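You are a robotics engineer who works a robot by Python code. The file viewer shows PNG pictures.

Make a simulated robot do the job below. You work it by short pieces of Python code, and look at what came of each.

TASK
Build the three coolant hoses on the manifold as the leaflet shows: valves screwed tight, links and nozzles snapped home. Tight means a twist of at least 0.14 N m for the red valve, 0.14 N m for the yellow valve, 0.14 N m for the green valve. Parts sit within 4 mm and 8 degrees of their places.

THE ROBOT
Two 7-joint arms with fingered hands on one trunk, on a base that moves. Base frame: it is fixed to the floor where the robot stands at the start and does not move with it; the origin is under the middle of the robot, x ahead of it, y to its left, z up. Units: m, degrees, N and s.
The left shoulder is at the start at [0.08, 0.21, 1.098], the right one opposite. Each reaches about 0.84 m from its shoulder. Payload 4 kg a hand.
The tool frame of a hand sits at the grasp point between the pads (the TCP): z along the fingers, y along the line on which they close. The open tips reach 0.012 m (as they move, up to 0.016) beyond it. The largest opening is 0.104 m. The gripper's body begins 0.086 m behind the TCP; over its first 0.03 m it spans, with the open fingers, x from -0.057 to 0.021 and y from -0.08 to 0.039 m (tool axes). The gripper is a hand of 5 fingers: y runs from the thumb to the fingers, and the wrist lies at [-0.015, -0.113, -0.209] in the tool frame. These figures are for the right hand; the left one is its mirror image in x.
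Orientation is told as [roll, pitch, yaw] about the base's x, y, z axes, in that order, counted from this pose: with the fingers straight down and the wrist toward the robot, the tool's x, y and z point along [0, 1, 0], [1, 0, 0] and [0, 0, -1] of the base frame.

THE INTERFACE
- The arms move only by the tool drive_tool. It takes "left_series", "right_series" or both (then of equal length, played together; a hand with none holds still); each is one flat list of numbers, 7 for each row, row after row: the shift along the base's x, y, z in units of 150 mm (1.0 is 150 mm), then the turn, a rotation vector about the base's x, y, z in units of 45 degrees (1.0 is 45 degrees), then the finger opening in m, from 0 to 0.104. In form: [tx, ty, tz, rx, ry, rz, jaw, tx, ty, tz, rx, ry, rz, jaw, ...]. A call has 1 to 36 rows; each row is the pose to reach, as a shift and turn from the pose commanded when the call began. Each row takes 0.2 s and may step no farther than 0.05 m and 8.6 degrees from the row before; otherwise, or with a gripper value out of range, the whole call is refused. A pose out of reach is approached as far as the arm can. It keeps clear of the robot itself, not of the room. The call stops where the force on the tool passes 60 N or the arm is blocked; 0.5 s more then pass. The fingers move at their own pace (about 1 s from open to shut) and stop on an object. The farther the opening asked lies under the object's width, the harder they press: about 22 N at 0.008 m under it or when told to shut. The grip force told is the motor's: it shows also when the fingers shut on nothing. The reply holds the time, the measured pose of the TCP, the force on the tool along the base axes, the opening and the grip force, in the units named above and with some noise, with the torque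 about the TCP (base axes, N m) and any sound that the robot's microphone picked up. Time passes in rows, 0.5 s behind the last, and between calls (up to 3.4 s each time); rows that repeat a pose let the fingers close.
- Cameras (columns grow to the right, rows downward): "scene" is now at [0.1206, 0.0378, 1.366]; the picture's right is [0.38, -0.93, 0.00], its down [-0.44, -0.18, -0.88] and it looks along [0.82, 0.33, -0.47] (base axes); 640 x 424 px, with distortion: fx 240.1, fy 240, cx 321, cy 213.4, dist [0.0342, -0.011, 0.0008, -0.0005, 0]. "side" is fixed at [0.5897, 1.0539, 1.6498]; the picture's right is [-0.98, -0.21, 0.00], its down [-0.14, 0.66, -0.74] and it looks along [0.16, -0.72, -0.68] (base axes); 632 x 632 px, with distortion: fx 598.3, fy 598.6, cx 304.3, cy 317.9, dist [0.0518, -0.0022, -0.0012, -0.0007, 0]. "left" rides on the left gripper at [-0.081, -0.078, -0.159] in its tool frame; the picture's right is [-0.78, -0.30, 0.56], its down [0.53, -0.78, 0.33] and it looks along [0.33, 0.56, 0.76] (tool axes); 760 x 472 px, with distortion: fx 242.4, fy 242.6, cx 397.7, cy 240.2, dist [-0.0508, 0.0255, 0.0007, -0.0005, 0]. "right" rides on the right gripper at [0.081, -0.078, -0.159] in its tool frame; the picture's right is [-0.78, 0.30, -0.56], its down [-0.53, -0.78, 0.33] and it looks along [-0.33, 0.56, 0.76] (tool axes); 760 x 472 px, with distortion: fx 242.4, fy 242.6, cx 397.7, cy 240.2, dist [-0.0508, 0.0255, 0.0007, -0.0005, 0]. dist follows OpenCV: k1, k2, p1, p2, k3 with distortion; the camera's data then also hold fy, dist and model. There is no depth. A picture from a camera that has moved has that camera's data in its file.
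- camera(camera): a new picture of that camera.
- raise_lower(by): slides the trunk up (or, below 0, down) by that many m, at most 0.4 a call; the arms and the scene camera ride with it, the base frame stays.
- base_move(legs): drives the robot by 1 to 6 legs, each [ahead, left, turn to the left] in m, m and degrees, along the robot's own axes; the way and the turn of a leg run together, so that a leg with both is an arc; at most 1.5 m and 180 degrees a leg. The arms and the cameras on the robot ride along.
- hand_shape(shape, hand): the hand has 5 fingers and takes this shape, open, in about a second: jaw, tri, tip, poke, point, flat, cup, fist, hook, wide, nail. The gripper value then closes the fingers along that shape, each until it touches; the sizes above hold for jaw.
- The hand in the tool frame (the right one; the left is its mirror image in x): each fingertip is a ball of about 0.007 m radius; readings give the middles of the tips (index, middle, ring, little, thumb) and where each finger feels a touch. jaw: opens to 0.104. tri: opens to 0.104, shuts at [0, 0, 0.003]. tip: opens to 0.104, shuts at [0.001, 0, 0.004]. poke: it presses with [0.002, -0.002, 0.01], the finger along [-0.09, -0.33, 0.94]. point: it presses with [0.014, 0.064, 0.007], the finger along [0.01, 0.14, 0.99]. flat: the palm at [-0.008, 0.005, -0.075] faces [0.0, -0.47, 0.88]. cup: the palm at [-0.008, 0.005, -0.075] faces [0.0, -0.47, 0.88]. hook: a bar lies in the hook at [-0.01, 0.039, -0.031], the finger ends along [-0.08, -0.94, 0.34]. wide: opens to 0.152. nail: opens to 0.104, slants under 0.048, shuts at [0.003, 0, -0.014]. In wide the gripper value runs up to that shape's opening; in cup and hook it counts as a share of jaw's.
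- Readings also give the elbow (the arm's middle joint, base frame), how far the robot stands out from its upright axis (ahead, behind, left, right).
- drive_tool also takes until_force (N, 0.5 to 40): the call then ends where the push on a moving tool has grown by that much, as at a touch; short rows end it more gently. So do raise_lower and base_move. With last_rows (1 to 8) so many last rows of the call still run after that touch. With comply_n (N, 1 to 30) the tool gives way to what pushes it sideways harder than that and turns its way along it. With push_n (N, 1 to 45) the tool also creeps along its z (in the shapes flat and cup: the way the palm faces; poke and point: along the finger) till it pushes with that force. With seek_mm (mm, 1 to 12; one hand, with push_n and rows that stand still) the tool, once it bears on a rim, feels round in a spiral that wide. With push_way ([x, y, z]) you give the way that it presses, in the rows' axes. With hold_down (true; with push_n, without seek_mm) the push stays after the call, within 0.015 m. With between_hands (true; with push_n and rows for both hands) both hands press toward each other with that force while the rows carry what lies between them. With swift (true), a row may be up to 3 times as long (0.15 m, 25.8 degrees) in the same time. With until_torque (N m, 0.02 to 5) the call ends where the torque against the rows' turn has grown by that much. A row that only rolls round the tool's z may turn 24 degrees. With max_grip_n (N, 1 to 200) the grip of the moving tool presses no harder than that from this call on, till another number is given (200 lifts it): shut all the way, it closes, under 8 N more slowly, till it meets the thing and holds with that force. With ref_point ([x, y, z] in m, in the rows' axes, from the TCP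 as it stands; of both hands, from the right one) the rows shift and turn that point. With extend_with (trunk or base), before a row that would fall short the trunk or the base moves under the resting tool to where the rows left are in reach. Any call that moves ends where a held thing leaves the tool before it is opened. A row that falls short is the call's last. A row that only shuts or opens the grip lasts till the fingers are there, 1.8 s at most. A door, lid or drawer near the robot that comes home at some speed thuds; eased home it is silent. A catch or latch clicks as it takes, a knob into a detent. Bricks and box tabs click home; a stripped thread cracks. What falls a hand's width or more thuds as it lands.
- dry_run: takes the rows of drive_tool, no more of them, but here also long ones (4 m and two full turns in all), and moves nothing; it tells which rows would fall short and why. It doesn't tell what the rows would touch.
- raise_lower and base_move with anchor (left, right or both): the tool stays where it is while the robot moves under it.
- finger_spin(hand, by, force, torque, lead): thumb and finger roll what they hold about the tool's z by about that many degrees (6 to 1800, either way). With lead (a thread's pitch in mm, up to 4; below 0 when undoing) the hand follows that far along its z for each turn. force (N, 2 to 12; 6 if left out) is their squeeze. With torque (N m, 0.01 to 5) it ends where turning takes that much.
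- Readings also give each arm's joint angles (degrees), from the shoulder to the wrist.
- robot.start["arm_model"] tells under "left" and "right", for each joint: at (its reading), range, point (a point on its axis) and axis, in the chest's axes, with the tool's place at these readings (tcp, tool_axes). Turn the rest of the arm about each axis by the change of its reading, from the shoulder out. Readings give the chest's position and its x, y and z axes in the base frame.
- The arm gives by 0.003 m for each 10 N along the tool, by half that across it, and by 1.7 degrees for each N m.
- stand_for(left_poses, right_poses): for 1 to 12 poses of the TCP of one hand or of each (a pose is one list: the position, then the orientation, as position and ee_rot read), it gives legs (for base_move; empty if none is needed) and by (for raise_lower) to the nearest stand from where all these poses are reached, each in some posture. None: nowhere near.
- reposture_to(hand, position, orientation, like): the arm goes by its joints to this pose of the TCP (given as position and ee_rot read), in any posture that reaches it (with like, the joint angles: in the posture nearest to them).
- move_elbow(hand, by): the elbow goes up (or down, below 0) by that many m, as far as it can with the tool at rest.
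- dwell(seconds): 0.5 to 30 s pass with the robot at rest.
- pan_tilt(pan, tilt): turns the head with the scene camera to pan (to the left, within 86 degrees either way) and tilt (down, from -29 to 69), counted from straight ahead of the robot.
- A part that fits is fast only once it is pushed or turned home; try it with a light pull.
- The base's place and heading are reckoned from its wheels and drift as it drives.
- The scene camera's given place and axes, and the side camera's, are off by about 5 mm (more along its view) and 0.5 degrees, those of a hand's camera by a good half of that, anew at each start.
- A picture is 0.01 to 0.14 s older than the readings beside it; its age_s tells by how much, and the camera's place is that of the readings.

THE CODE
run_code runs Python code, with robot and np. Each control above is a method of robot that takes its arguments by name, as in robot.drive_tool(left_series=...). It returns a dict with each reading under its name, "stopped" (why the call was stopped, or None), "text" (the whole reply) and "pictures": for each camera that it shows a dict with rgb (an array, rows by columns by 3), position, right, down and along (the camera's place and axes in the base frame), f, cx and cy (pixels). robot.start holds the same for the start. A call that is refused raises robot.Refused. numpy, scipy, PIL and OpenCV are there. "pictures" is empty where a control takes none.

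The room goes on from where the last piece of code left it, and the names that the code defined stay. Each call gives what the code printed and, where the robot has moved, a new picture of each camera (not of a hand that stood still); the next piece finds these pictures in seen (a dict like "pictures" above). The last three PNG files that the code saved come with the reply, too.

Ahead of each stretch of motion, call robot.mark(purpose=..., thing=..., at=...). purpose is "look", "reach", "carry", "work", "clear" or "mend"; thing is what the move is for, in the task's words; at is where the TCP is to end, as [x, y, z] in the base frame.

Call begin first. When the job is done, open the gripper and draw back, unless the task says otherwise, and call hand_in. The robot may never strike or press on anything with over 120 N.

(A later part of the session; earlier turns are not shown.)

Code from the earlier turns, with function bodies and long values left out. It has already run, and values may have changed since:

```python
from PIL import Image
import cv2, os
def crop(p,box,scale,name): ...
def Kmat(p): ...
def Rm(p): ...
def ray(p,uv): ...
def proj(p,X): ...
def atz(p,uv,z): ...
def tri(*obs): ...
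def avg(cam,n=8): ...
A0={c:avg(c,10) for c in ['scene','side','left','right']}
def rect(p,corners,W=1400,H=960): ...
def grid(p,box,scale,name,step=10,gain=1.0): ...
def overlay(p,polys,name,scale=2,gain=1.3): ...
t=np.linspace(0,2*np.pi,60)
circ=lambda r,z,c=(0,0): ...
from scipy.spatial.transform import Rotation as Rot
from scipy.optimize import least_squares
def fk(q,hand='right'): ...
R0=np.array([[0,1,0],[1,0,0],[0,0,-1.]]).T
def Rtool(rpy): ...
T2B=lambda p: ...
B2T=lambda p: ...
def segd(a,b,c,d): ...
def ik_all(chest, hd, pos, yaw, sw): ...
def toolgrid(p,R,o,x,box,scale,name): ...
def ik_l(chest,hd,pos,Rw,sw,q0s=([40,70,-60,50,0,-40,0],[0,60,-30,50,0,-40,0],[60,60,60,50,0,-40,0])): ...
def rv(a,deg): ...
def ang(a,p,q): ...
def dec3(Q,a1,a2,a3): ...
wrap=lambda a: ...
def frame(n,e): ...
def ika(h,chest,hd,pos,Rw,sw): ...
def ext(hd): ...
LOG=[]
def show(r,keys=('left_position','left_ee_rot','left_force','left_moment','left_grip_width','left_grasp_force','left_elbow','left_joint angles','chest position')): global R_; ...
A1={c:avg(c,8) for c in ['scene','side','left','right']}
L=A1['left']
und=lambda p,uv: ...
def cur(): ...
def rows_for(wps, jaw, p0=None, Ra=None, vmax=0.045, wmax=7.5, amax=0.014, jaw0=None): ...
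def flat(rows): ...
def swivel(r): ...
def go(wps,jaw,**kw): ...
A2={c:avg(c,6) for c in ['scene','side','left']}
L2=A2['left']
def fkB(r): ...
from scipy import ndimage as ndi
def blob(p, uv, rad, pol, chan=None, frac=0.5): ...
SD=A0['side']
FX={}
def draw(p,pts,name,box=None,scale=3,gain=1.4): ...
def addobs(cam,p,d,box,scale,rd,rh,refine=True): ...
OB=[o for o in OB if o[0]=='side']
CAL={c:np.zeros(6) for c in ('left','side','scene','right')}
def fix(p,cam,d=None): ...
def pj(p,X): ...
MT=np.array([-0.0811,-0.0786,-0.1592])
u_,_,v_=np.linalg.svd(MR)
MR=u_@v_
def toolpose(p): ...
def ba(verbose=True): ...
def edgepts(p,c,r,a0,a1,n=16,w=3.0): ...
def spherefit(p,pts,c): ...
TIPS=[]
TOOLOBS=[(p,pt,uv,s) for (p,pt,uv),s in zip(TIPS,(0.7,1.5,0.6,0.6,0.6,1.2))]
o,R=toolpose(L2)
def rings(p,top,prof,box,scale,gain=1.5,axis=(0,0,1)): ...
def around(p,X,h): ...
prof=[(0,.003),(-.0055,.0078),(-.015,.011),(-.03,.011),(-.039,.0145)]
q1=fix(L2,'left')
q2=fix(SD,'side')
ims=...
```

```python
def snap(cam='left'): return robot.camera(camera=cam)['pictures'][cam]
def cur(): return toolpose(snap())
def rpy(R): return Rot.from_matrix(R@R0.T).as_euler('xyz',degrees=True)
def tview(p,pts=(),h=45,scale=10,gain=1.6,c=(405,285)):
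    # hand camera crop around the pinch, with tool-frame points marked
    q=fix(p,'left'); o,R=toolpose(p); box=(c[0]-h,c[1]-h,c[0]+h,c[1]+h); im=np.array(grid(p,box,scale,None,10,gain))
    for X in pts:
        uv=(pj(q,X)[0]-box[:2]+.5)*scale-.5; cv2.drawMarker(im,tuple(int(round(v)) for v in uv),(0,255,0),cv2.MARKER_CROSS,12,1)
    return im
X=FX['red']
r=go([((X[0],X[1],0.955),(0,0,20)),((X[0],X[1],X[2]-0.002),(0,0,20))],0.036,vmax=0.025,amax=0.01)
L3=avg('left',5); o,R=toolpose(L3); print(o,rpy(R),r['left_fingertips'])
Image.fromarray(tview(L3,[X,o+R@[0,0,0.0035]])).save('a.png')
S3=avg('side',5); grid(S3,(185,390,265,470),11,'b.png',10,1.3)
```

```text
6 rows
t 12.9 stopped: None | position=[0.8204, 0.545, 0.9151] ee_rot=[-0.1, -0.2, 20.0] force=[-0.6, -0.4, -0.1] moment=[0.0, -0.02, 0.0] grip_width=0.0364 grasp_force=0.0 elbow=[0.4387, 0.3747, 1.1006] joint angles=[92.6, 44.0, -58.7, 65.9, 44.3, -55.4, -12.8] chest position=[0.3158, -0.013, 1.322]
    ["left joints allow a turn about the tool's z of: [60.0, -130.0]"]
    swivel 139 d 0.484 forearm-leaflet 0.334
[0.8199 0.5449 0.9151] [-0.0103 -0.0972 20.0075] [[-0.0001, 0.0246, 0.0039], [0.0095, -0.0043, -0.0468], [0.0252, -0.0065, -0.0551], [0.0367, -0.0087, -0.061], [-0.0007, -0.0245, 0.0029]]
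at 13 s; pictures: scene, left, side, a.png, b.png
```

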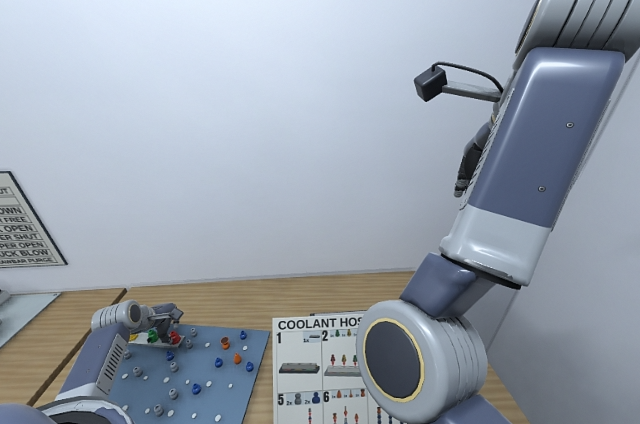

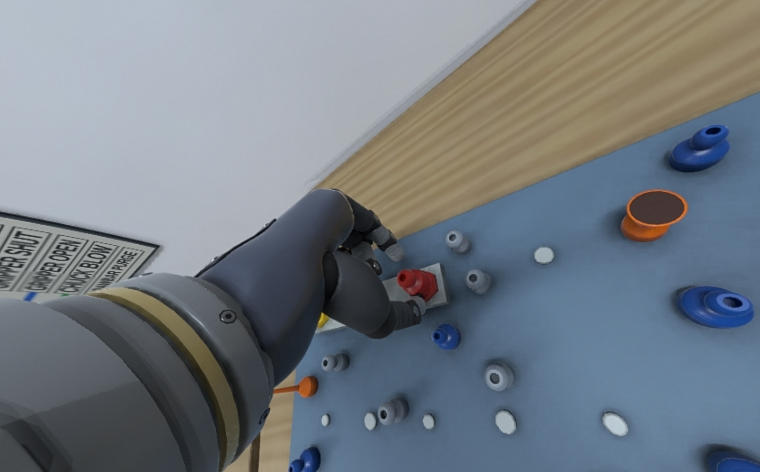

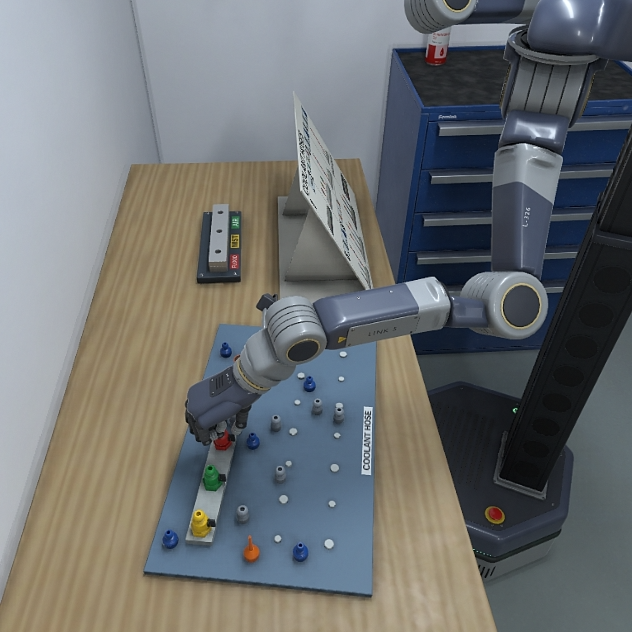

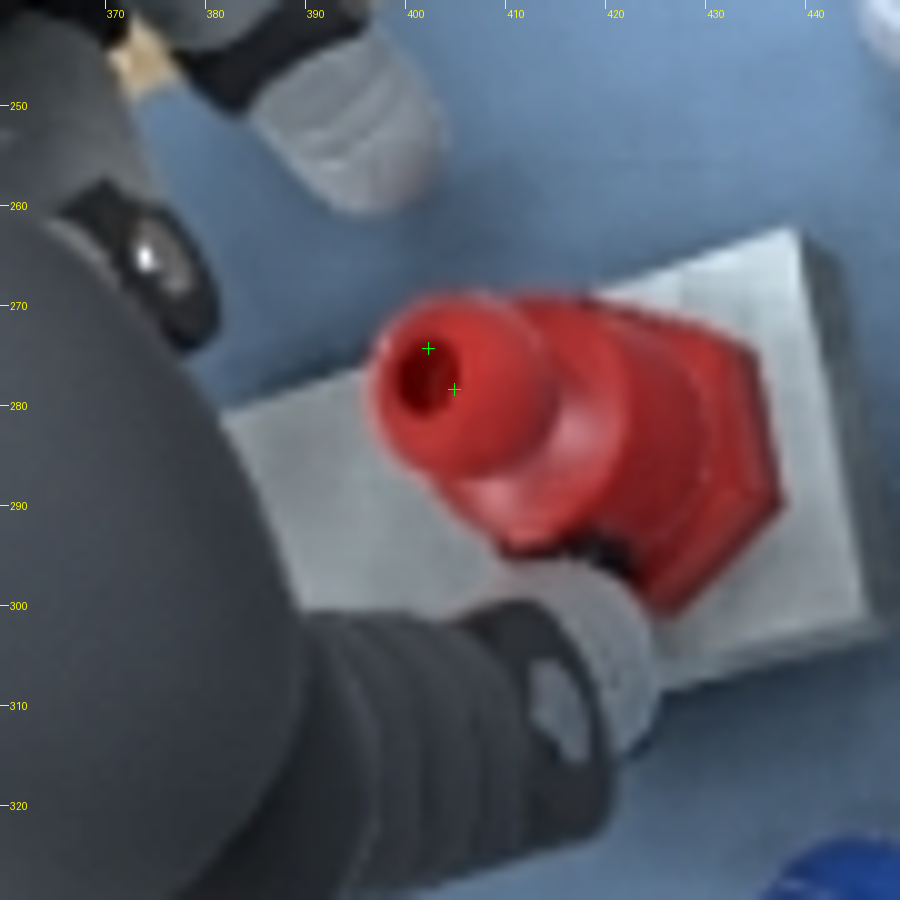

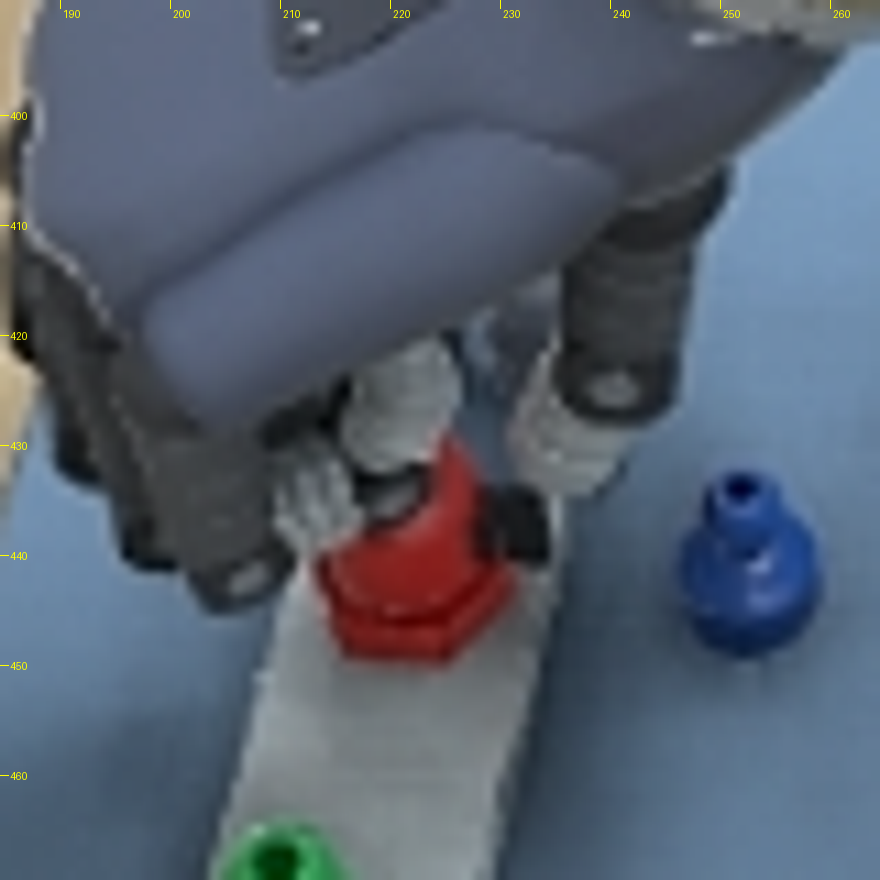

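```python
for r in LOG[1:]:
    Rc=np.array(r['chest axes']).T; ch=np.array(r['chest position'])
    print(r['robot x, y, heading'],ch,Rot.from_matrix(Rc).as_euler('xyz',degrees=True).round(3),Rc.T@(np.array(r['left_position'])-ch),Rc.T@(np.array(r['right_position'])-ch),r['right_position'])
S3s=snap('scene'); Rr3=snap('right')
for p in (A1['scene'],A2['scene'],S3s,A1['right'],Rr3): print(p['position'],p['right'],p['along'])
```

```text
[0.3127, -0.0172, -10.6] [ 0.316  -0.0147  1.3225] [ -0.097   0.205 -10.737] [0.3956 0.3244 0.0541] [ 0.523  -0.0407  0.0991] [0.8226, -0.152, 1.4198]
[0.3126, -0.0172, -10.6] [ 0.3159 -0.0136  1.3225] [ -0.093   0.127 -10.731] [0.394  0.3238 0.0527] [ 0.521  -0.0428  0.0989] [0.8201, -0.1526, 1.4203]
[0.3126, -0.0172, -10.6] [ 0.3158 -0.0145  1.3217] [ -0.113   0.123 -10.731] [ 0.4043  0.6364 -0.3334] [ 0.5213 -0.042   0.1001] [0.8204, -0.1527, 1.4207]
[0.3126, -0.0172, -10.6] [ 0.3158 -0.013   1.322 ] [ -0.112   0.12  -10.731] [ 0.3927  0.643  -0.4049] [ 0.5216 -0.0435  0.0997] [0.8204, -0.1527, 1.4207]
[ 0.4406 -0.0011  1.5895] [ 0.1982 -0.9802  0.0002] [ 0.8629  0.1744 -0.4743]
[ 0.4384 -0.0002  1.5891] [ 0.1983 -0.9801  0.001 ] [ 0.8636  0.1742 -0.4732]
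[ 0.4384 -0.0002  1.5898] [ 0.1983 -0.9801  0.001 ] [ 0.8636  0.1743 -0.4731]
[ 0.7611 -0.0589  1.5801] [ 0.1453 -0.8164  0.5588] [ 0.4807 -0.4355 -0.7612]
[ 0.7599 -0.0577  1.5802] [ 0.1473 -0.8163  0.5585] [ 0.4818 -0.4339 -0.7613]
at 13 s; pictures: none, as the robot has not moved
```

```python
def detect(p,keys,cam='left',tol=5,show_=None):
    q=fix(p,cam); out={}
    for k in keys:
        X=FX[k]; c=(X-q['position'])@q['along']
        if c<0.05: continue
        uv=pj(q,X)[0]
        if not(5<uv[0]<p['rgb'].shape[1]-5 and 5<uv[1]<p['rgb'].shape[0]-5): continue
        rm=0.0065 if k[0]=='d' else 0.0058 if k in('hr','hy','hg') else 0.002 if k[0]=='b' else 0.003
        rp=np.linalg.norm(pj(q,X+rm*np.c_[np.cos(t),np.sin(t),0*t])-uv,axis=1); rad=rp.max()*(2.0 if k[0]=='d' else 1.7)
        best=None
        for dx,dy in [(0,0)]+([(0,2.5),(2.5,0),(-2.5,0),(0,-2.5)] if tol>2 else []):
            b=blob(p,uv+[dx,dy],rad,1 if k[0]=='d' else -1,0 if k[0]=='d' else 'max')
            if b is None: continue
            er=np.sqrt(rp.max()*rp.min())
            if np.linalg.norm(b[0]-uv)<tol and 0.6*er<b[1]<1.35*er and b[2]>25 and (best is None or b[2]>best[2]): best=b
        if best is not None: out[k]=best[0]
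    return out
def pnp(p,obs,cam='left',rot=True):
    q=fix(p,cam); X=np.array([FX[k] for k in obs]); U=np.array(list(obs.values()))
    def mk(x):
        z=dict(q); z['position']=q['position']+x[:3]; Rq=np.array([q['right'],q['down'],q['along']])@Rot.from_rotvec(x[3:]).as_matrix().T; z['right'],z['down'],z['along']=Rq; return z
    s=least_squares(lambda x:np.r_[(pj(mk(x),X)-U).ravel()/.25,x[:3]/.002,x[3:]/(.003 if rot else 1e-5)],np.zeros(6),loss='soft_l1',x_scale=.001)
    return s.x,dict(zip(obs,(pj(mk(s.x),X)-U).round(1))),mk(s.x)
ob3=detect(L3,[k for k in FX if k[0]!='h']); 
print({k:(v-pj(fix(L3,'left'),FX[k])[0]).round(1).tolist() for k,v in ob3.items()})
x,e,q=pnp(L3,ob3); print(x[:3]*1000,np.degrees(x[3:]),{k:v.tolist() for k,v in e.items()})
draw(L3,ob3,'a.png',(280,100,760,472),3)
```

```text
{'d5': [-0.2, 2.9], 'd6': [0.4, 4.6], 'd7': [-0.3, 3.5], 'd9': [0.0, 2.7], 'd11': [-0.3, 2.4], 'd13': [-0.4, 2.0], 'b1': [-0.4, 4.2], 'b5': [-0.3, 2.9], 'g1': [-0.3, 2.5], 'g2': [-0.1, 2.9], 'g3': [-0.3, 3.3], 'g6': [-0.1, 2.7], 'g7': [-0.1, 2.1], 'red': [-0.4, 2.9]}
[ 1.7932 -0.7138  0.517 ] [ 0.0264 -0.089   0.0183] {'d5': [0.1, 0.0], 'd6': [-0.4, -0.2], 'd7': [0.1, -0.1], 'd9': [-0.3, 0.2], 'd11': [-0.0, 0.0], 'd13': [0.2, 0.1], 'b1': [0.1, -0.1], 'b5': [0.1, -0.0], 'g1': [0.2, 0.1], 'g2': [-0.0, -0.0], 'g3': [-0.0, 0.2], 'g6': [-0.2, 0.1], 'g7': [-0.0, 0.1], 'red': [0.2, -0.1]}
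at 13 s; pictures: a.png
```

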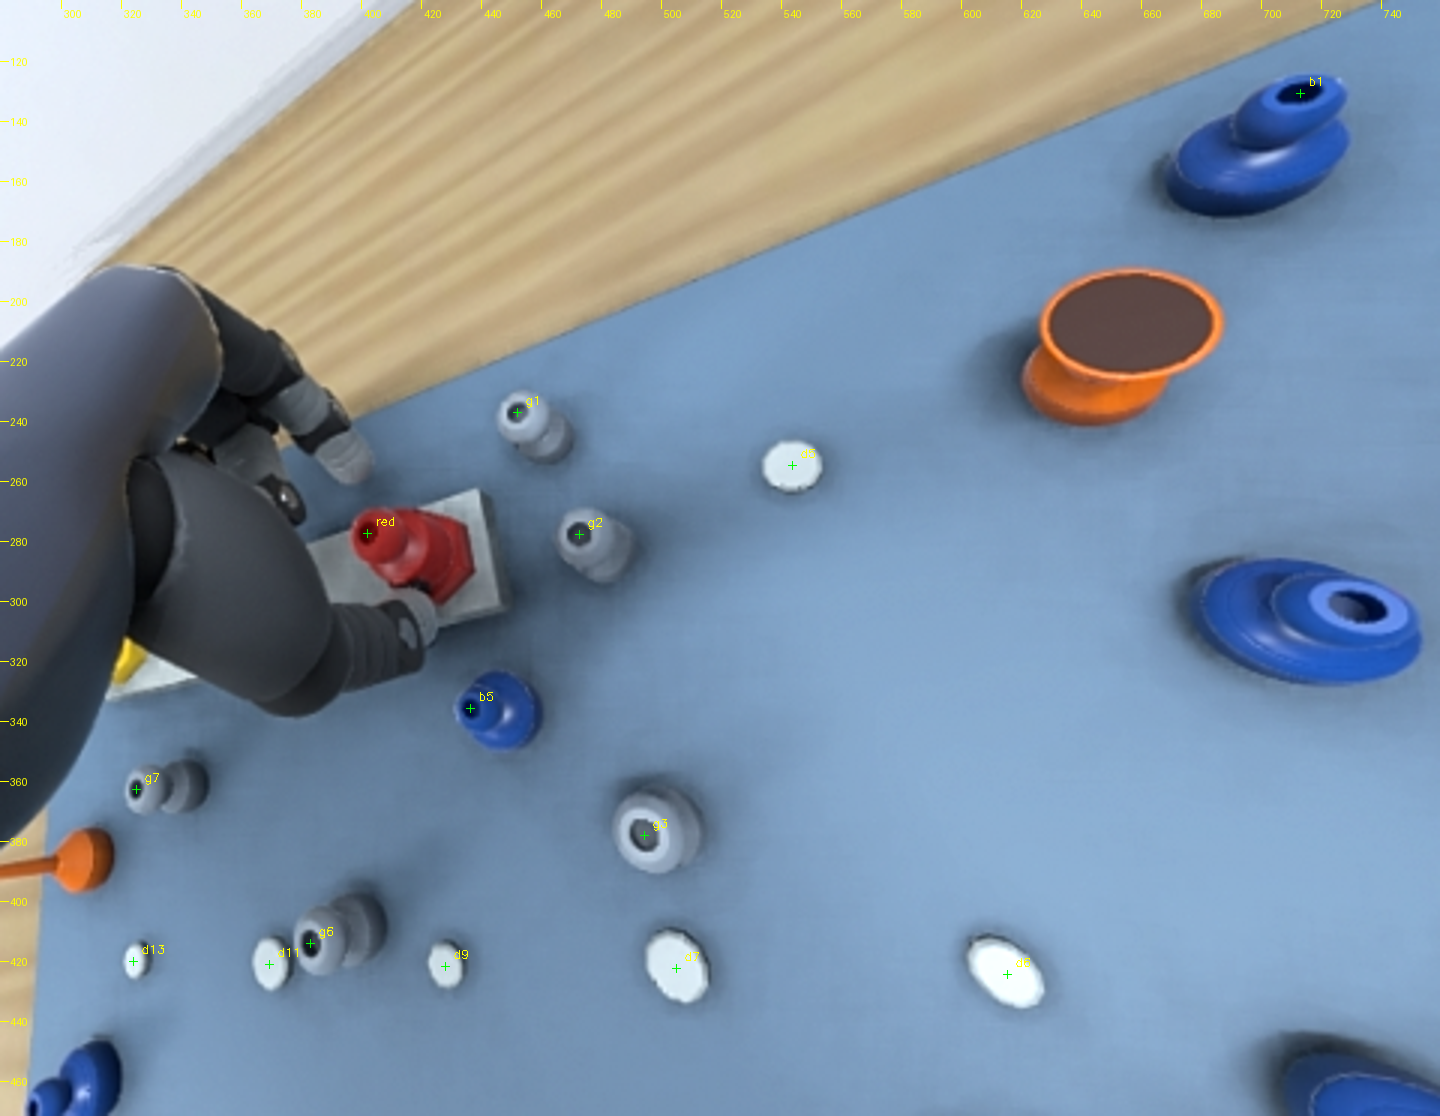

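```python
def toolfrom(q):
    # true tool pose from a corrected camera pose
    d=CAL['left']; R2=np.array([q['right'],q['down'],q['along']]); Rn=Rot.from_rotvec(d[3:]).as_matrix().T@R2
    pos=q['position']-Rn.T@d[:3]; R=Rn.T@MR; return pos-R@MT,R
o,R=toolfrom(q); print(o,rpy(R),'valve top in tool',R.T@(FX['red']-o))
CMD=[o,R]
def cur(): return CMD[0].copy(),CMD[1].copy()
def go(wps,jaw,extra=0,**kw):
    rk={k:kw.pop(k) for k in ('vmax','wmax','amax') if k in kw}
    rows=rows_for(wps,jaw,**rk); rows+=[rows[-1]]*extra
    r=robot.drive_tool(left_series=flat(rows),**kw); print(len(rows),'rows',end=' '); show(r); print('   ',swivel(r))
    CMD[0]=np.array(wps[-1][0],float); CMD[1]=Rtool(wps[-1][1])
    if r['stopped'] or np.linalg.norm(CMD[0]-r['left_position'])>0.005:
        CMD[0]=np.array(r['left_position']); CMD[1]=Rtool(r['left_ee_rot']); print('    CMD reset to the reading')
    return r
def grip(w,**kw):
    r=robot.drive_tool(left_series=[0,0,0,0,0,0,w],**kw); show(r); print('   ',r['left_fingertips'][0],r['left_fingertips'][4]); return r
for k,v in ob3.items(): OB.append(('left',L3,k,v))
robot.mark(purpose='reach',thing='red valve',at=list(o))
r=grip(0.0,max_grip_n=12)
L4=avg('left',4); Image.fromarray(tview(L4)).save('a.png'); print(r['text'])
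```

```text
[0.8219 0.5442 0.9158] [-0.016  -0.1898 20.0258] valve top in tool [-0.0006 -0.0003 -0.0017]
t 15.0 stopped: None | position=[0.8202, 0.5451, 0.9154] ee_rot=[-0.1, -0.2, 20.0] force=[-1.6, -0.4, -0.3] moment=[0.02, 0.04, 0.02] grip_width=0.0112 grasp_force=12.1 elbow=[0.4387, 0.3747, 1.1006] joint angles=[92.6, 44.0, -58.7, 65.9, 44.2, -55.5, -12.7] chest position=[0.3158, -0.013, 1.322]
    ['left_touch: [[-0.0028, 0.0027, 0.0037], -, -, -, [0.0064, -0.023, 0.0115]]', "left joints allow a turn about the tool's z of: [60.0, -130.0]"]
    [-0.0025, 0.0065, 0.0035] [0.0029, -0.0212, 0.0033]
time: 15.0
left_position: [0.8202, 0.5451, 0.9154]
left_ee_rot: [-0.1, -0.2, 20.0]
left_force: [-1.6, -0.4, -0.3]
left_mean force: [-0.14, -0.03, 0.05]
left_moment: [0.02, 0.04, 0.02]
left_grip_width: 0.0112
left_grasp_force: 12.1
left_shape: tip
left_fingertips: [[-0.0025, 0.0065, 0.0035], [0.0091, -0.0026, -0.0533], [0.0248, -0.0064, -0.0608], [0.0352, -0.0083, -0.0667], [0.0029, -0.0212, 0.0033]]
left_touch: [[-0.0028, 0.0027, 0.0037], -, -, -, [0.0064, -0.023, 0.0115]]
left_joint angles: [92.6, 44.0, -58.7, 65.9, 44.2, -55.5, -12.7]
left_elbow: [0.4387, 0.3747, 1.1006]
right_position: [0.8204, -0.1526, 1.4207]
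right_ee_rot: [-0.2, 0.2, -10.6]
right_force: [-0.7, 0.3, 0.0]
right_mean force: [-0.14, 0.2, -0.02]
right_moment: [0.0, -0.01, 0.02]
right_grip_width: 0.1038
right_grasp_force: 0.1
right_shape: jaw
right_fingertips: [[0.0066, 0.0569, 0.0028], [-0.011, 0.0593, 0.0038], [-0.0284, 0.0587, 0.0001], [-0.0425, 0.0573, -0.0188], [-0.0009, -0.0589, 0.0019]]
right_joint angles: [-45.0, 101.5, 27.8, 67.8, -59.9, -115.4, -10.2]
right_elbow: [0.5925, -0.064, 1.3649]
left joints allow a turn about the tool's z of: [60.0, -130.0]
trunk travel left (down, up): [-0.697, 0.143]
robot x, y, heading: [0.3126, -0.0172, -10.6]
stands out: [0.6, 0.27, 0.711, 0.299]
chest position: [0.3158, -0.013, 1.322]
chest axes: [[0.9825, -0.1861, -0.002], [0.1861, 0.9825, -0.002], [0.0024, 0.0016, 1.0]]
head pan, tilt: [22.2, 28.1]
at 15 s; pictures: scene, left, side, a.png
```

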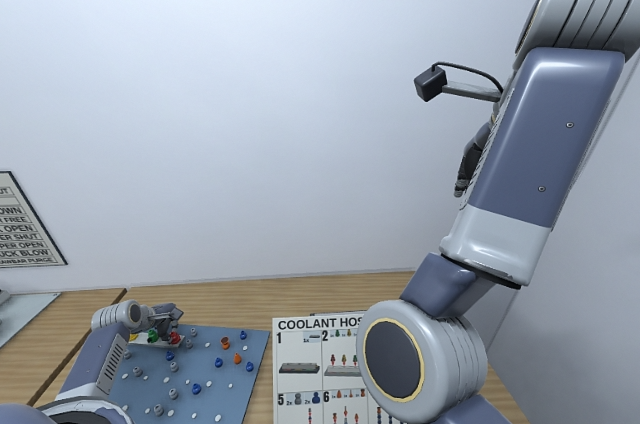

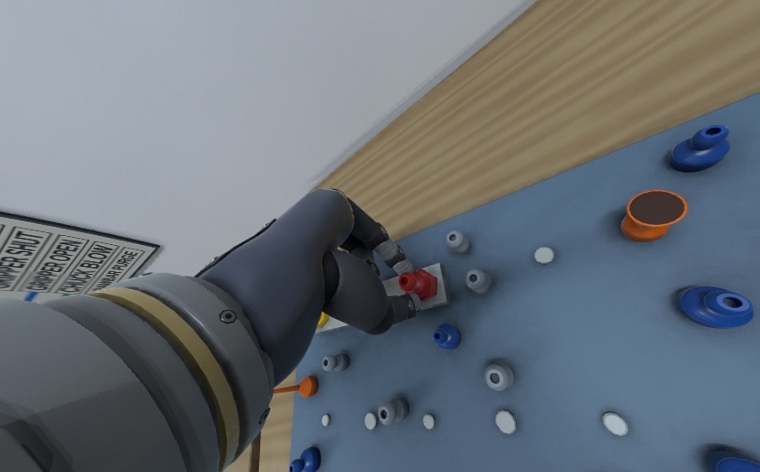

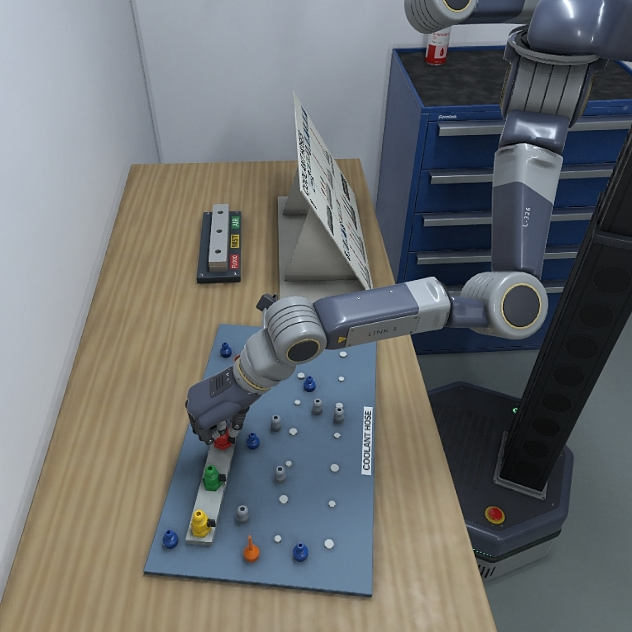

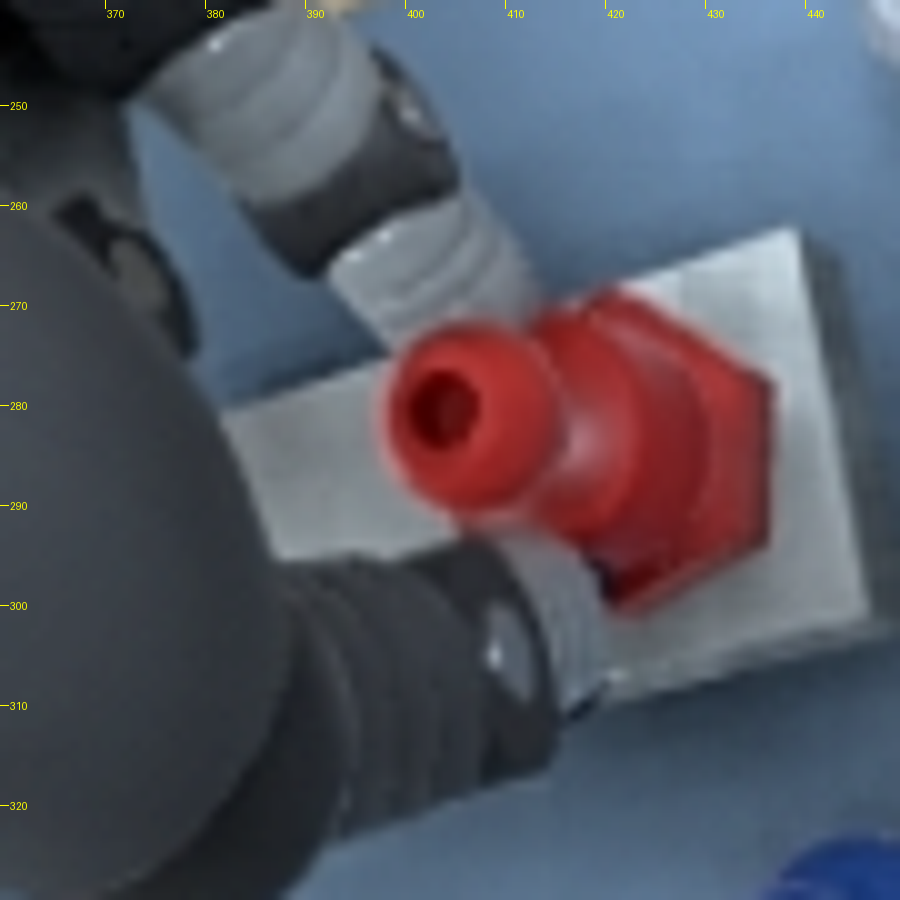

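```python
def boxov(q,top,az,r0,r1,w,z0,z1,h,sc_=600,gain=2.2):
    e=np.array([np.cos(np.radians(az)),np.sin(np.radians(az)),0]); f=np.array([-e[1],e[0],0])
    C=np.array([top+e*r+f*s*w+[0,0,z] for r in (r0,r1) for s in (-1,1) for z in (z0,z1)])
    box=around(q,C.mean(0),h); s=sc_/2/h; im=np.array(grid(q,box,s,None,5,gain)); uv=(pj(q,C)-box[:2]+.5)*s-.5
    for i in range(8):
        for b in (1,2,4):
            if not i&b: cv2.line(im,tuple(np.round(uv[i]).astype(int).tolist()),tuple(np.round(uv[i|b]).astype(int).tolist()),(0,255,0),1)
    return im
par=(187,0.011,0.0225,0.002,-0.0145,-0.0275)
ims=[boxov(fix(L2,'left'),FX['red'],*par,14,450),boxov(fix(L2,'left'),FX['yellow'],*par,12,450),boxov(fix(SD,'side'),FX['yellow'],*par,10,450),
     boxov(fix(SD,'side'),FX['green'],*par,10,450),boxov(fix(L3,'left'),FX['red']-[.0018,-.0007,.0005],*par,16,450),boxov(fix(A1['scene'],'scene'),FX['green'],*par,8,450)]
Image.fromarray(np.vstack([np.hstack([i[:448,:448] for i in ims[:3]]),np.hstack([i[:448,:448] for i in ims[3:]])])).save('a.png')
grid(avg('side',5),(195,410,255,460),16,'b.png',10,1.6)
```

```text
at 15 s; pictures: a.png, b.png
```

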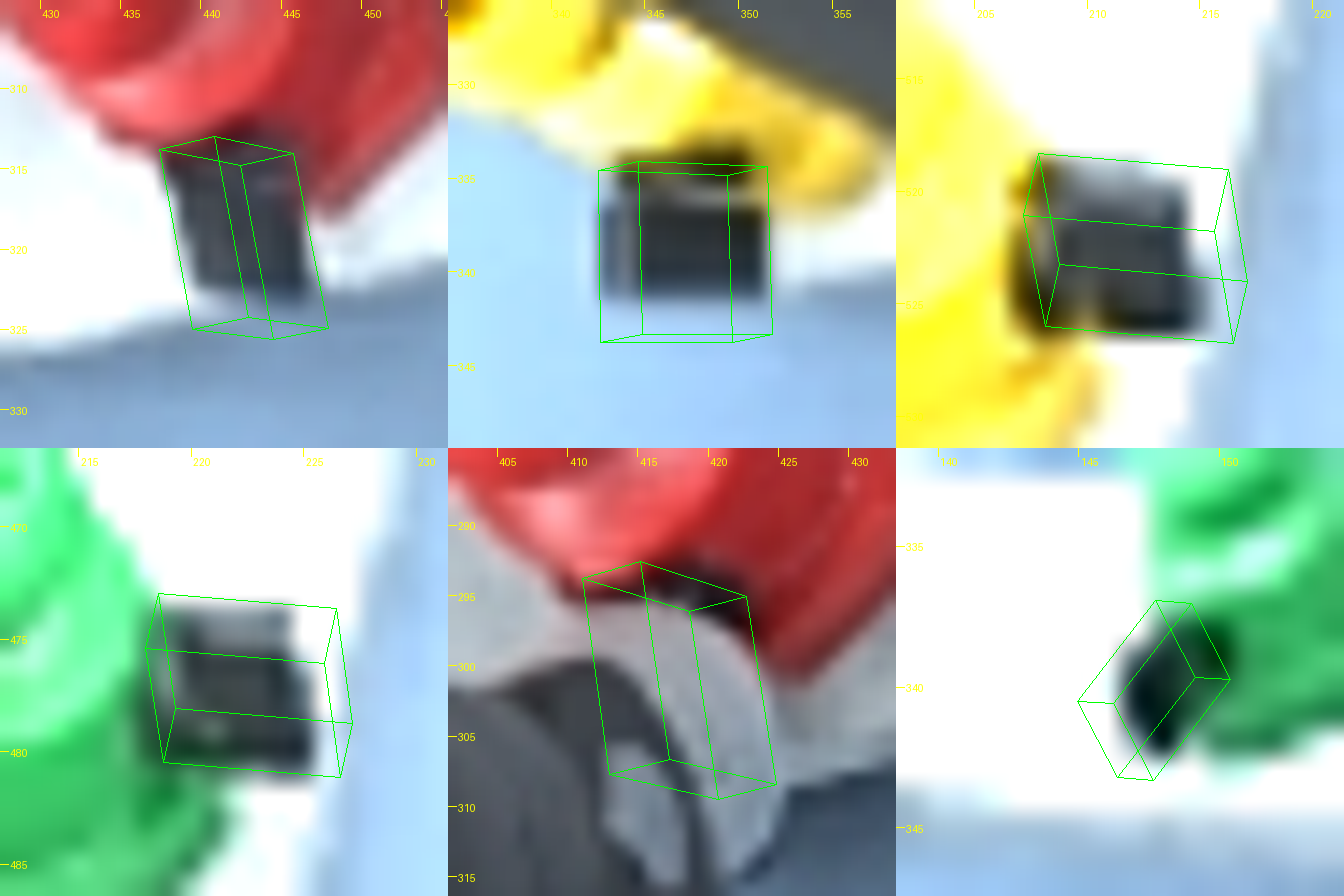

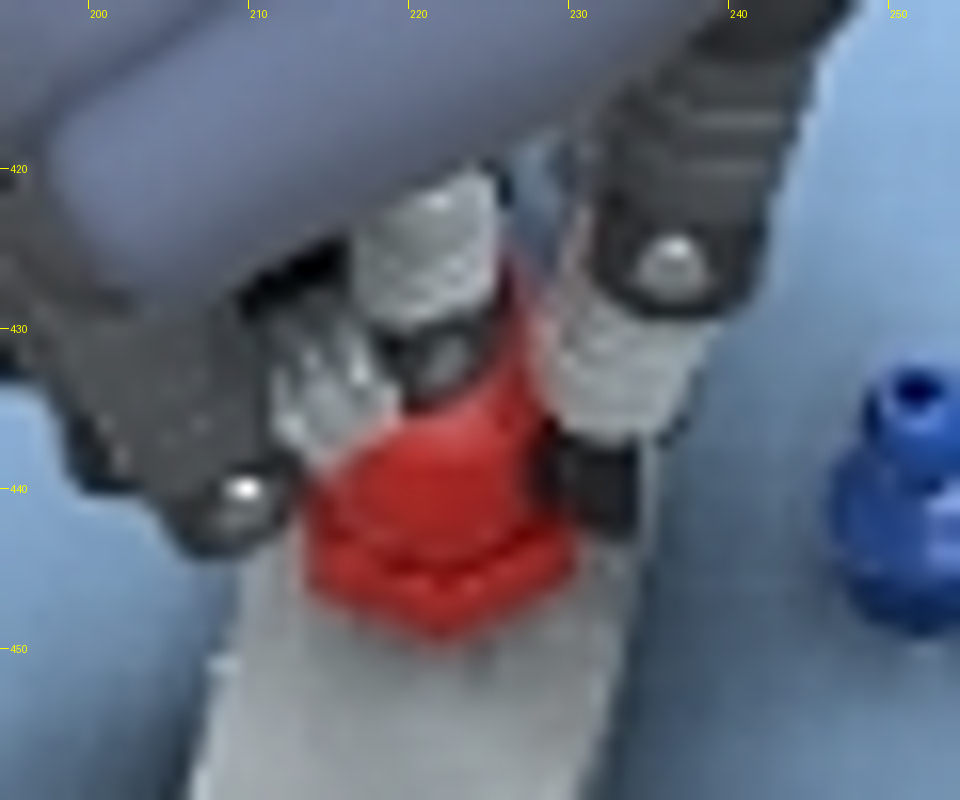

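```python
robot.mark(purpose='mend',thing='red valve',at=[0.8218,0.5436,0.9188])
r=robot.drive_tool(left_series=[0,0,0,0,0,0,0.03, 0,0,0.003/0.15,0,0,0,0.03]); show(r); CMD[0]=CMD[0]+[0,0,0.003]
def locate(p,keys=None,tol=5):
    ob=detect(p,keys or [k for k in FX if k not in GONE],tol=tol)
    x,e,q=pnp(p,ob); bad=[k for k in e if np.linalg.norm(e[k])>0.9]
    if bad and len(ob)-len(bad)>=3:
        ob={k:v for k,v in ob.items() if k not in bad}; x,e,q=pnp(p,ob)
    o,R=toolfrom(q); print('located by',len(ob),'bad',bad,'tool',o,rpy(R).round(2),'minus CMD mm',((o-CMD[0])*1000).round(1),'rms %.2f'%np.sqrt(np.mean(np.square(list(e.values())))))
    return o,R,q,ob
GONE={'red'}
L5=avg('left',4); o,R,q,ob=locate(L5)
b=blob(L5,(404,277),6,-1,'max'); Xv=atz(q,b[0],FX['red'][2]); print(b,Xv,'in tool',R.T@(Xv-o))
Image.fromarray(tview(L5)).save('a.png')
```

```text
t 16.6 stopped: None | position=[0.8218, 0.5446, 0.9178] ee_rot=[-0.1, -0.2, 20.0] force=[-0.3, 0.4, -0.4] moment=[0.02, -0.01, 0.01] grip_width=0.0305 grasp_force=0.0 elbow=[0.4406, 0.3781, 1.0989] joint angles=[92.6, 44.2, -58.6, 66.3, 44.2, -55.9, -12.5] chest position=[0.3159, -0.0131, 1.322]
    ["left joints allow a turn about the tool's z of: [70.0, -130.0]"]
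located by 14 bad [] tool [0.8225 0.5437 0.9189] [-0.05 -0.21 20.05] minus CMD mm [ 0.6 -0.5  0.1] rms 0.14
(array([404.0053, 279.7419]), np.float64(3.2067394206565982), np.float32(59.34432)) [0.821  0.5434 0.9175] in tool [ 0.0002 -0.0016  0.0014]
at 17 s; pictures: scene, left, side, a.png
```

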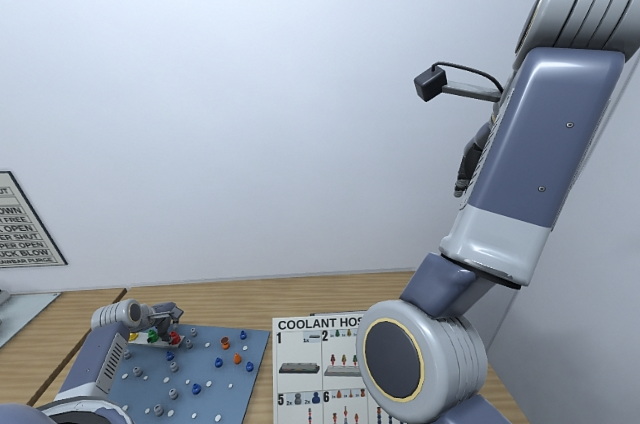

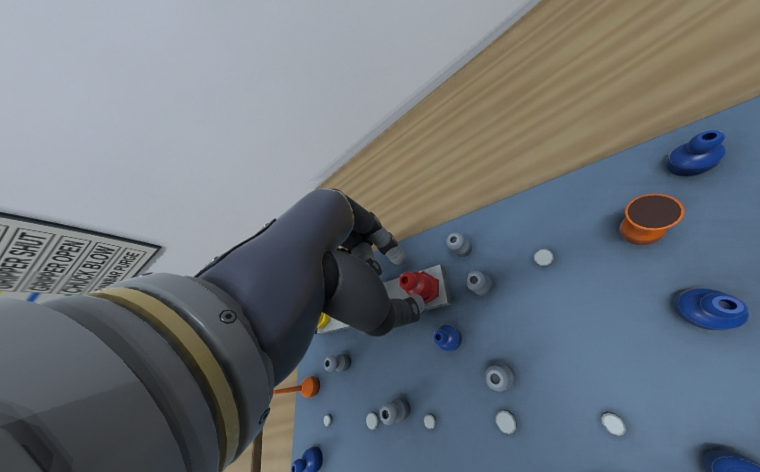

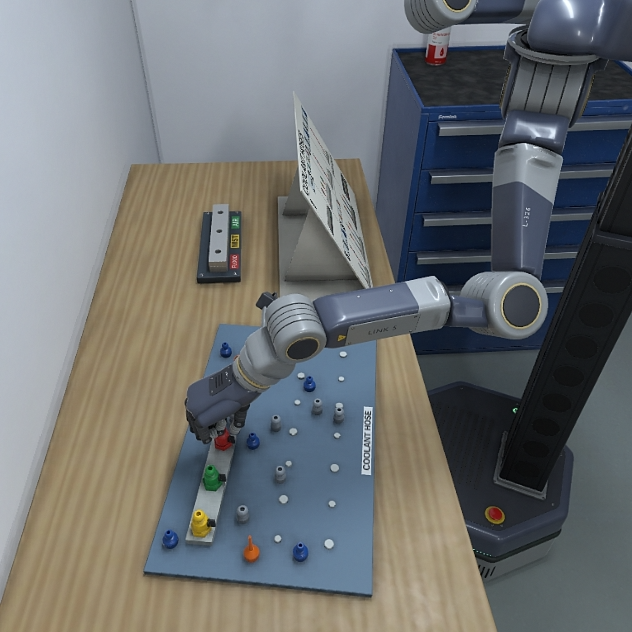

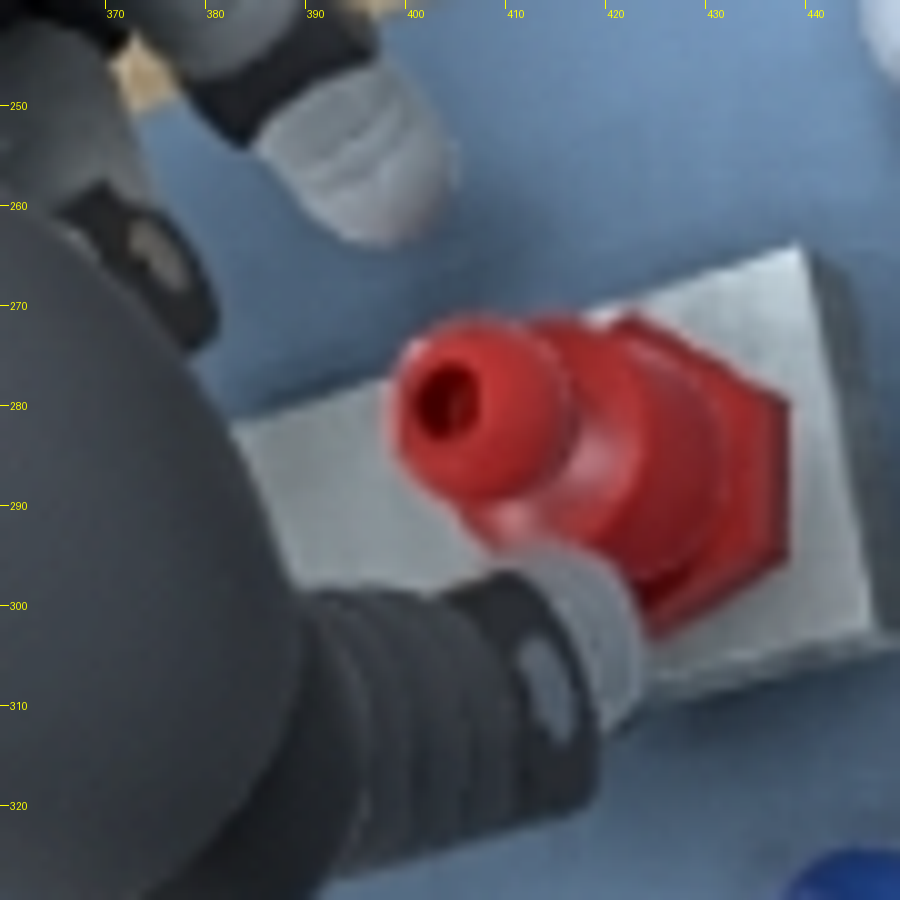

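```python
robot.mark(purpose='reach',thing='red valve',at=list(CMD[0]))
r=grip(0.0,max_grip_n=7)
L4=avg('left',4); Image.fromarray(tview(L4)).save('a.png')
```

```text
t 17.9 stopped: None | position=[0.8219, 0.5448, 0.9177] ee_rot=[-0.1, -0.2, 20.0] force=[-0.4, -0.4, -0.7] moment=[0.02, 0.02, 0.01] grip_width=0.013 grasp_force=7.5 elbow=[0.4406, 0.3781, 1.0989] joint angles=[92.5, 44.2, -58.6, 66.3, 44.2, -55.8, -12.5] chest position=[0.3159, -0.013, 1.322]
    ['left_touch: [[-0.0016, 0.0076, 0.0042], -, -, -, [-0.0017, -0.0087, 0.0032]]', "left joints allow a turn about the tool's z of: [70.0, -130.0]"]
    [-0.001, 0.0119, 0.004] [-0.0004, -0.0139, 0.0026]
at 18 s; pictures: scene, left, side, a.png
```

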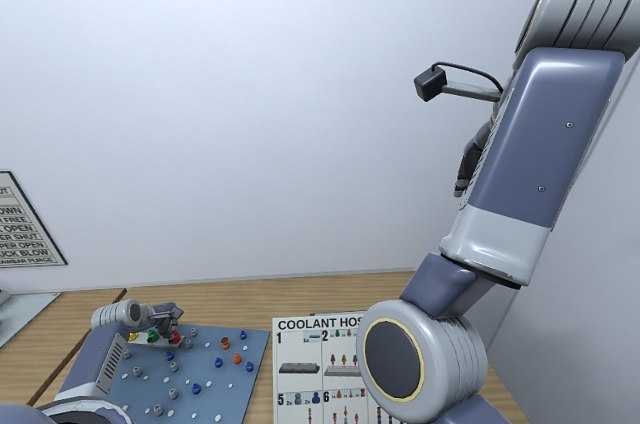

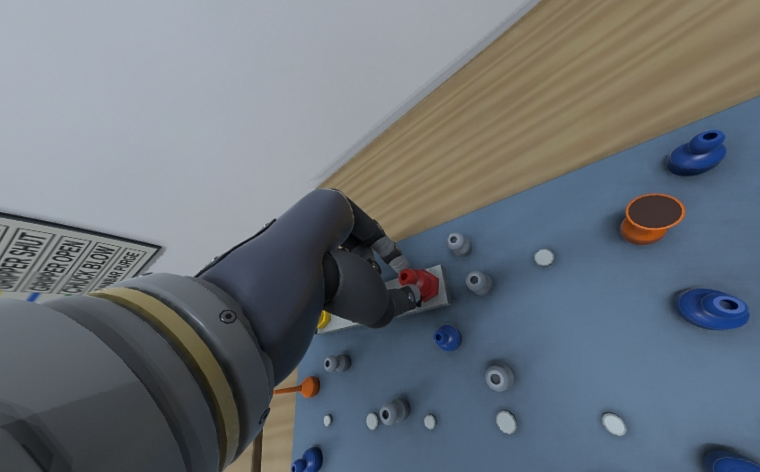

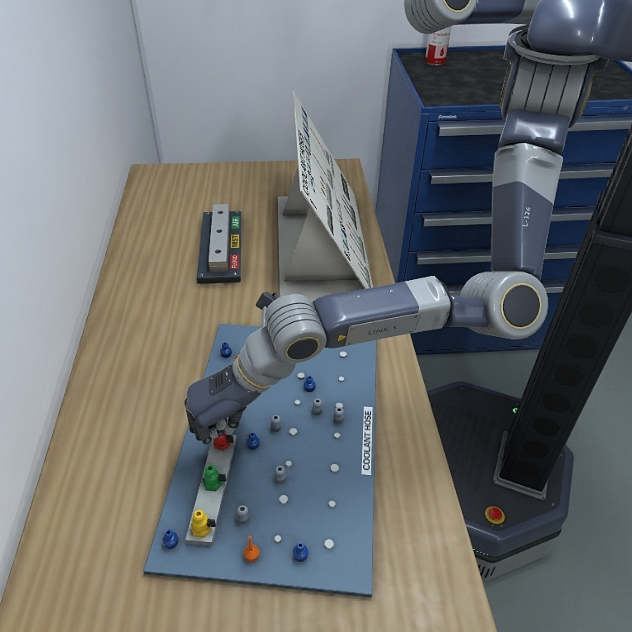

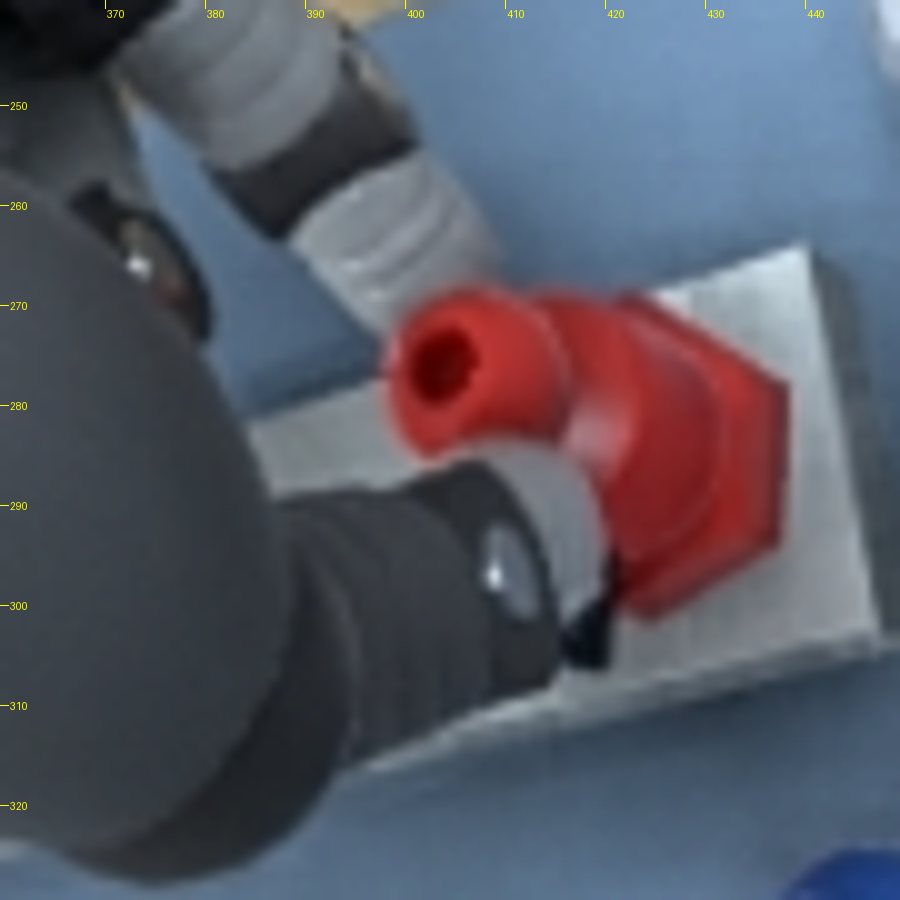

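```python
robot.mark(purpose='carry',thing='red valve',at=[0.976,0.099,0.945])
p=CMD[0]
r=go([((p[0],p[1],0.975),(0,0,20))],0.0,vmax=0.02,amax=0.006)
L6=avg('left',4); S6=avg('side',6); Image.fromarray(tview(L6)).save('a.png'); grid(S6,(180,355,260,455),10,'b.png',10,1.5)
CH=np.array([0.3159,-0.0135,1.322]); HD=-10.73
for nm,pos,yaw in (('here',CMD[0],20),('mid',(0.9,0.3,1.0),-20),('hr',FX['hr']+[0,0,.04],-56),('hy',FX['hy']+[0,0,.04],-56),('hg',FX['hg']+[0,0,.04],-56)):
    for sw in (70,85,100,120,139):
        x=ika('left',CH,HD,np.array(pos),Rtool([0,0,yaw]),sw); print(nm,sw,x and (x['q'].round(),round(x['d'],3),x['el'].round(3),round(x['cl'],3)))
```

```text
6 rows t 19.6 stopped: None | position=[0.8214, 0.5454, 0.9746] ee_rot=[-0.1, -0.2, 20.0] force=[0.8, 0.4, -0.9] moment=[-0.02, -0.01, 0.02] grip_width=0.0134 grasp_force=6.3 elbow=[0.4406, 0.3927, 1.1166] joint angles=[93.5, 48.7, -57.8, 72.3, 45.6, -63.4, -8.4] chest position=[0.3158, -0.013, 1.3223]
    ['left_touch: [[-0.0026, 0.0068, 0.0031], -, -, -, [-0.0015, -0.008, 0.0026]]', "left joints allow a turn about the tool's z of: [70.0, -140.0]"]
    swivel 138 d 0.464 forearm-leaflet 0.340
here 70 (array([  95.,   87., -116.,   71.,   87.,  -28.,   13.]), np.float64(0.464), array([0.444, 0.477, 1.316]), np.float64(0.354))
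here 85 (array([  98.,   79., -104.,   71.,   77.,  -36.,   11.]), np.float64(0.464), array([0.426, 0.473, 1.269]), np.float64(0.354))
here 100 (array([ 99.,  70., -93.,  71.,  68., -45.,   7.]), np.float64(0.464), array([0.418, 0.46 , 1.222]), np.float64(0.354))
here 120 (array([ 98.,  59., -76.,  71.,  56., -55.,  -1.]), np.float64(0.464), array([0.424, 0.431, 1.162]), np.float64(0.351))
here 139 (array([ 92.,  48., -57.,  71.,  45., -64.,  -9.]), np.float64(0.464), array([0.446, 0.394, 1.115]), np.float64(0.339))
mid 70 (array([  75.,   91., -115.,   83.,   97.,  -28.,   -5.]), np.float64(0.424), array([0.546, 0.454, 1.336]), np.float64(0.197))
mid 85 (array([  78.,   81., -104.,   83.,   86.,  -38.,   -4.]), np.float64(0.424), array([0.528, 0.459, 1.284]), np.float64(0.197))
mid 100 (array([ 80.,  72., -93.,  83.,  76., -48.,  -6.]), np.float64(0.424), array([0.515, 0.45 , 1.23 ]), np.float64(0.197))
mid 120 (array([ 78.,  59., -78.,  83.,  64., -60., -12.]), np.float64(0.424), array([0.509, 0.419, 1.163]), np.float64(0.197))
mid 139 (array([ 73.,  47., -60.,  83.,  53., -71., -19.]), np.float64(0.424), array([0.515, 0.372, 1.111]), np.float64(0.193))
hr 70 (array([  38.,   81., -116.,   51.,  132.,  -36.,  -54.]), np.float64(0.523), array([0.687, 0.329, 1.286]), np.float64(0.123))
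hr 85 (array([  40.,   75., -103.,   51.,  114.,  -42.,  -48.]), np.float64(0.523), array([0.675, 0.337, 1.25 ]), np.float64(0.115))
hr 100 (array([ 41.,  69., -90.,  51.,  99., -48., -45.]), np.float64(0.523), array([0.662, 0.334, 1.214]), np.float64(0.105))
hr 120 (array([ 39.,  60., -71.,  51.,  81., -57., -45.]), np.float64(0.523), array([0.648, 0.316, 1.168]), np.float64(0.088))
hr 139 (array([ 34.,  53., -51.,  51.,  65., -65., -48.]), np.float64(0.523), array([0.637, 0.284, 1.132]), np.float64(0.068))
hy 70 (array([  26.,   80., -115.,   42.,  131.,  -36.,  -48.]), np.float64(0.545), array([0.713, 0.271, 1.279]), np.float64(0.109))
hy 85 (array([  27.,   75., -101.,   42.,  114.,  -41.,  -44.]), np.float64(0.545), array([0.704, 0.279, 1.249]), np.float64(0.096))
hy 100 (array([ 28.,  69., -87.,  42.,  98., -46., -41.]), np.float64(0.545), array([0.693, 0.279, 1.217]), np.float64(0.079))
hy 120 (array([ 26.,  62., -68.,  42.,  80., -53., -42.]), np.float64(0.545), array([0.679, 0.265, 1.177]), np.float64(0.055))
hy 139 (array([ 22.,  57., -48.,  42.,  63., -60., -44.]), np.float64(0.545), array([0.666, 0.239, 1.147]), np.float64(0.031))
hg 70 (array([  10.,   77., -113.,   25.,  134.,  -40.,  -48.]), np.float64(0.577), array([0.726, 0.192, 1.266]), np.float64(0.102))
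hg 85 (array([ 11.,  74., -99.,  25., 118., -42., -45.]), np.float64(0.577), array([0.72 , 0.198, 1.245]), np.float64(0.09))
hg 100 (array([ 11.,  71., -84.,  25., 102., -45., -43.]), np.float64(0.577), array([0.714, 0.199, 1.223]), np.float64(0.077))
hg 120 (array([ 10.,  67., -64.,  25.,  82., -50., -43.]), np.float64(0.577), array([0.703, 0.191, 1.197]), np.float64(0.058))
hg 139 (array([  7.,  63., -44.,  25.,  64., -54., -45.]), np.float64(0.577), array([0.693, 0.175, 1.176]), np.float64(0.043))
at 20 s; pictures: scene, left, side, a.png, b.png
```

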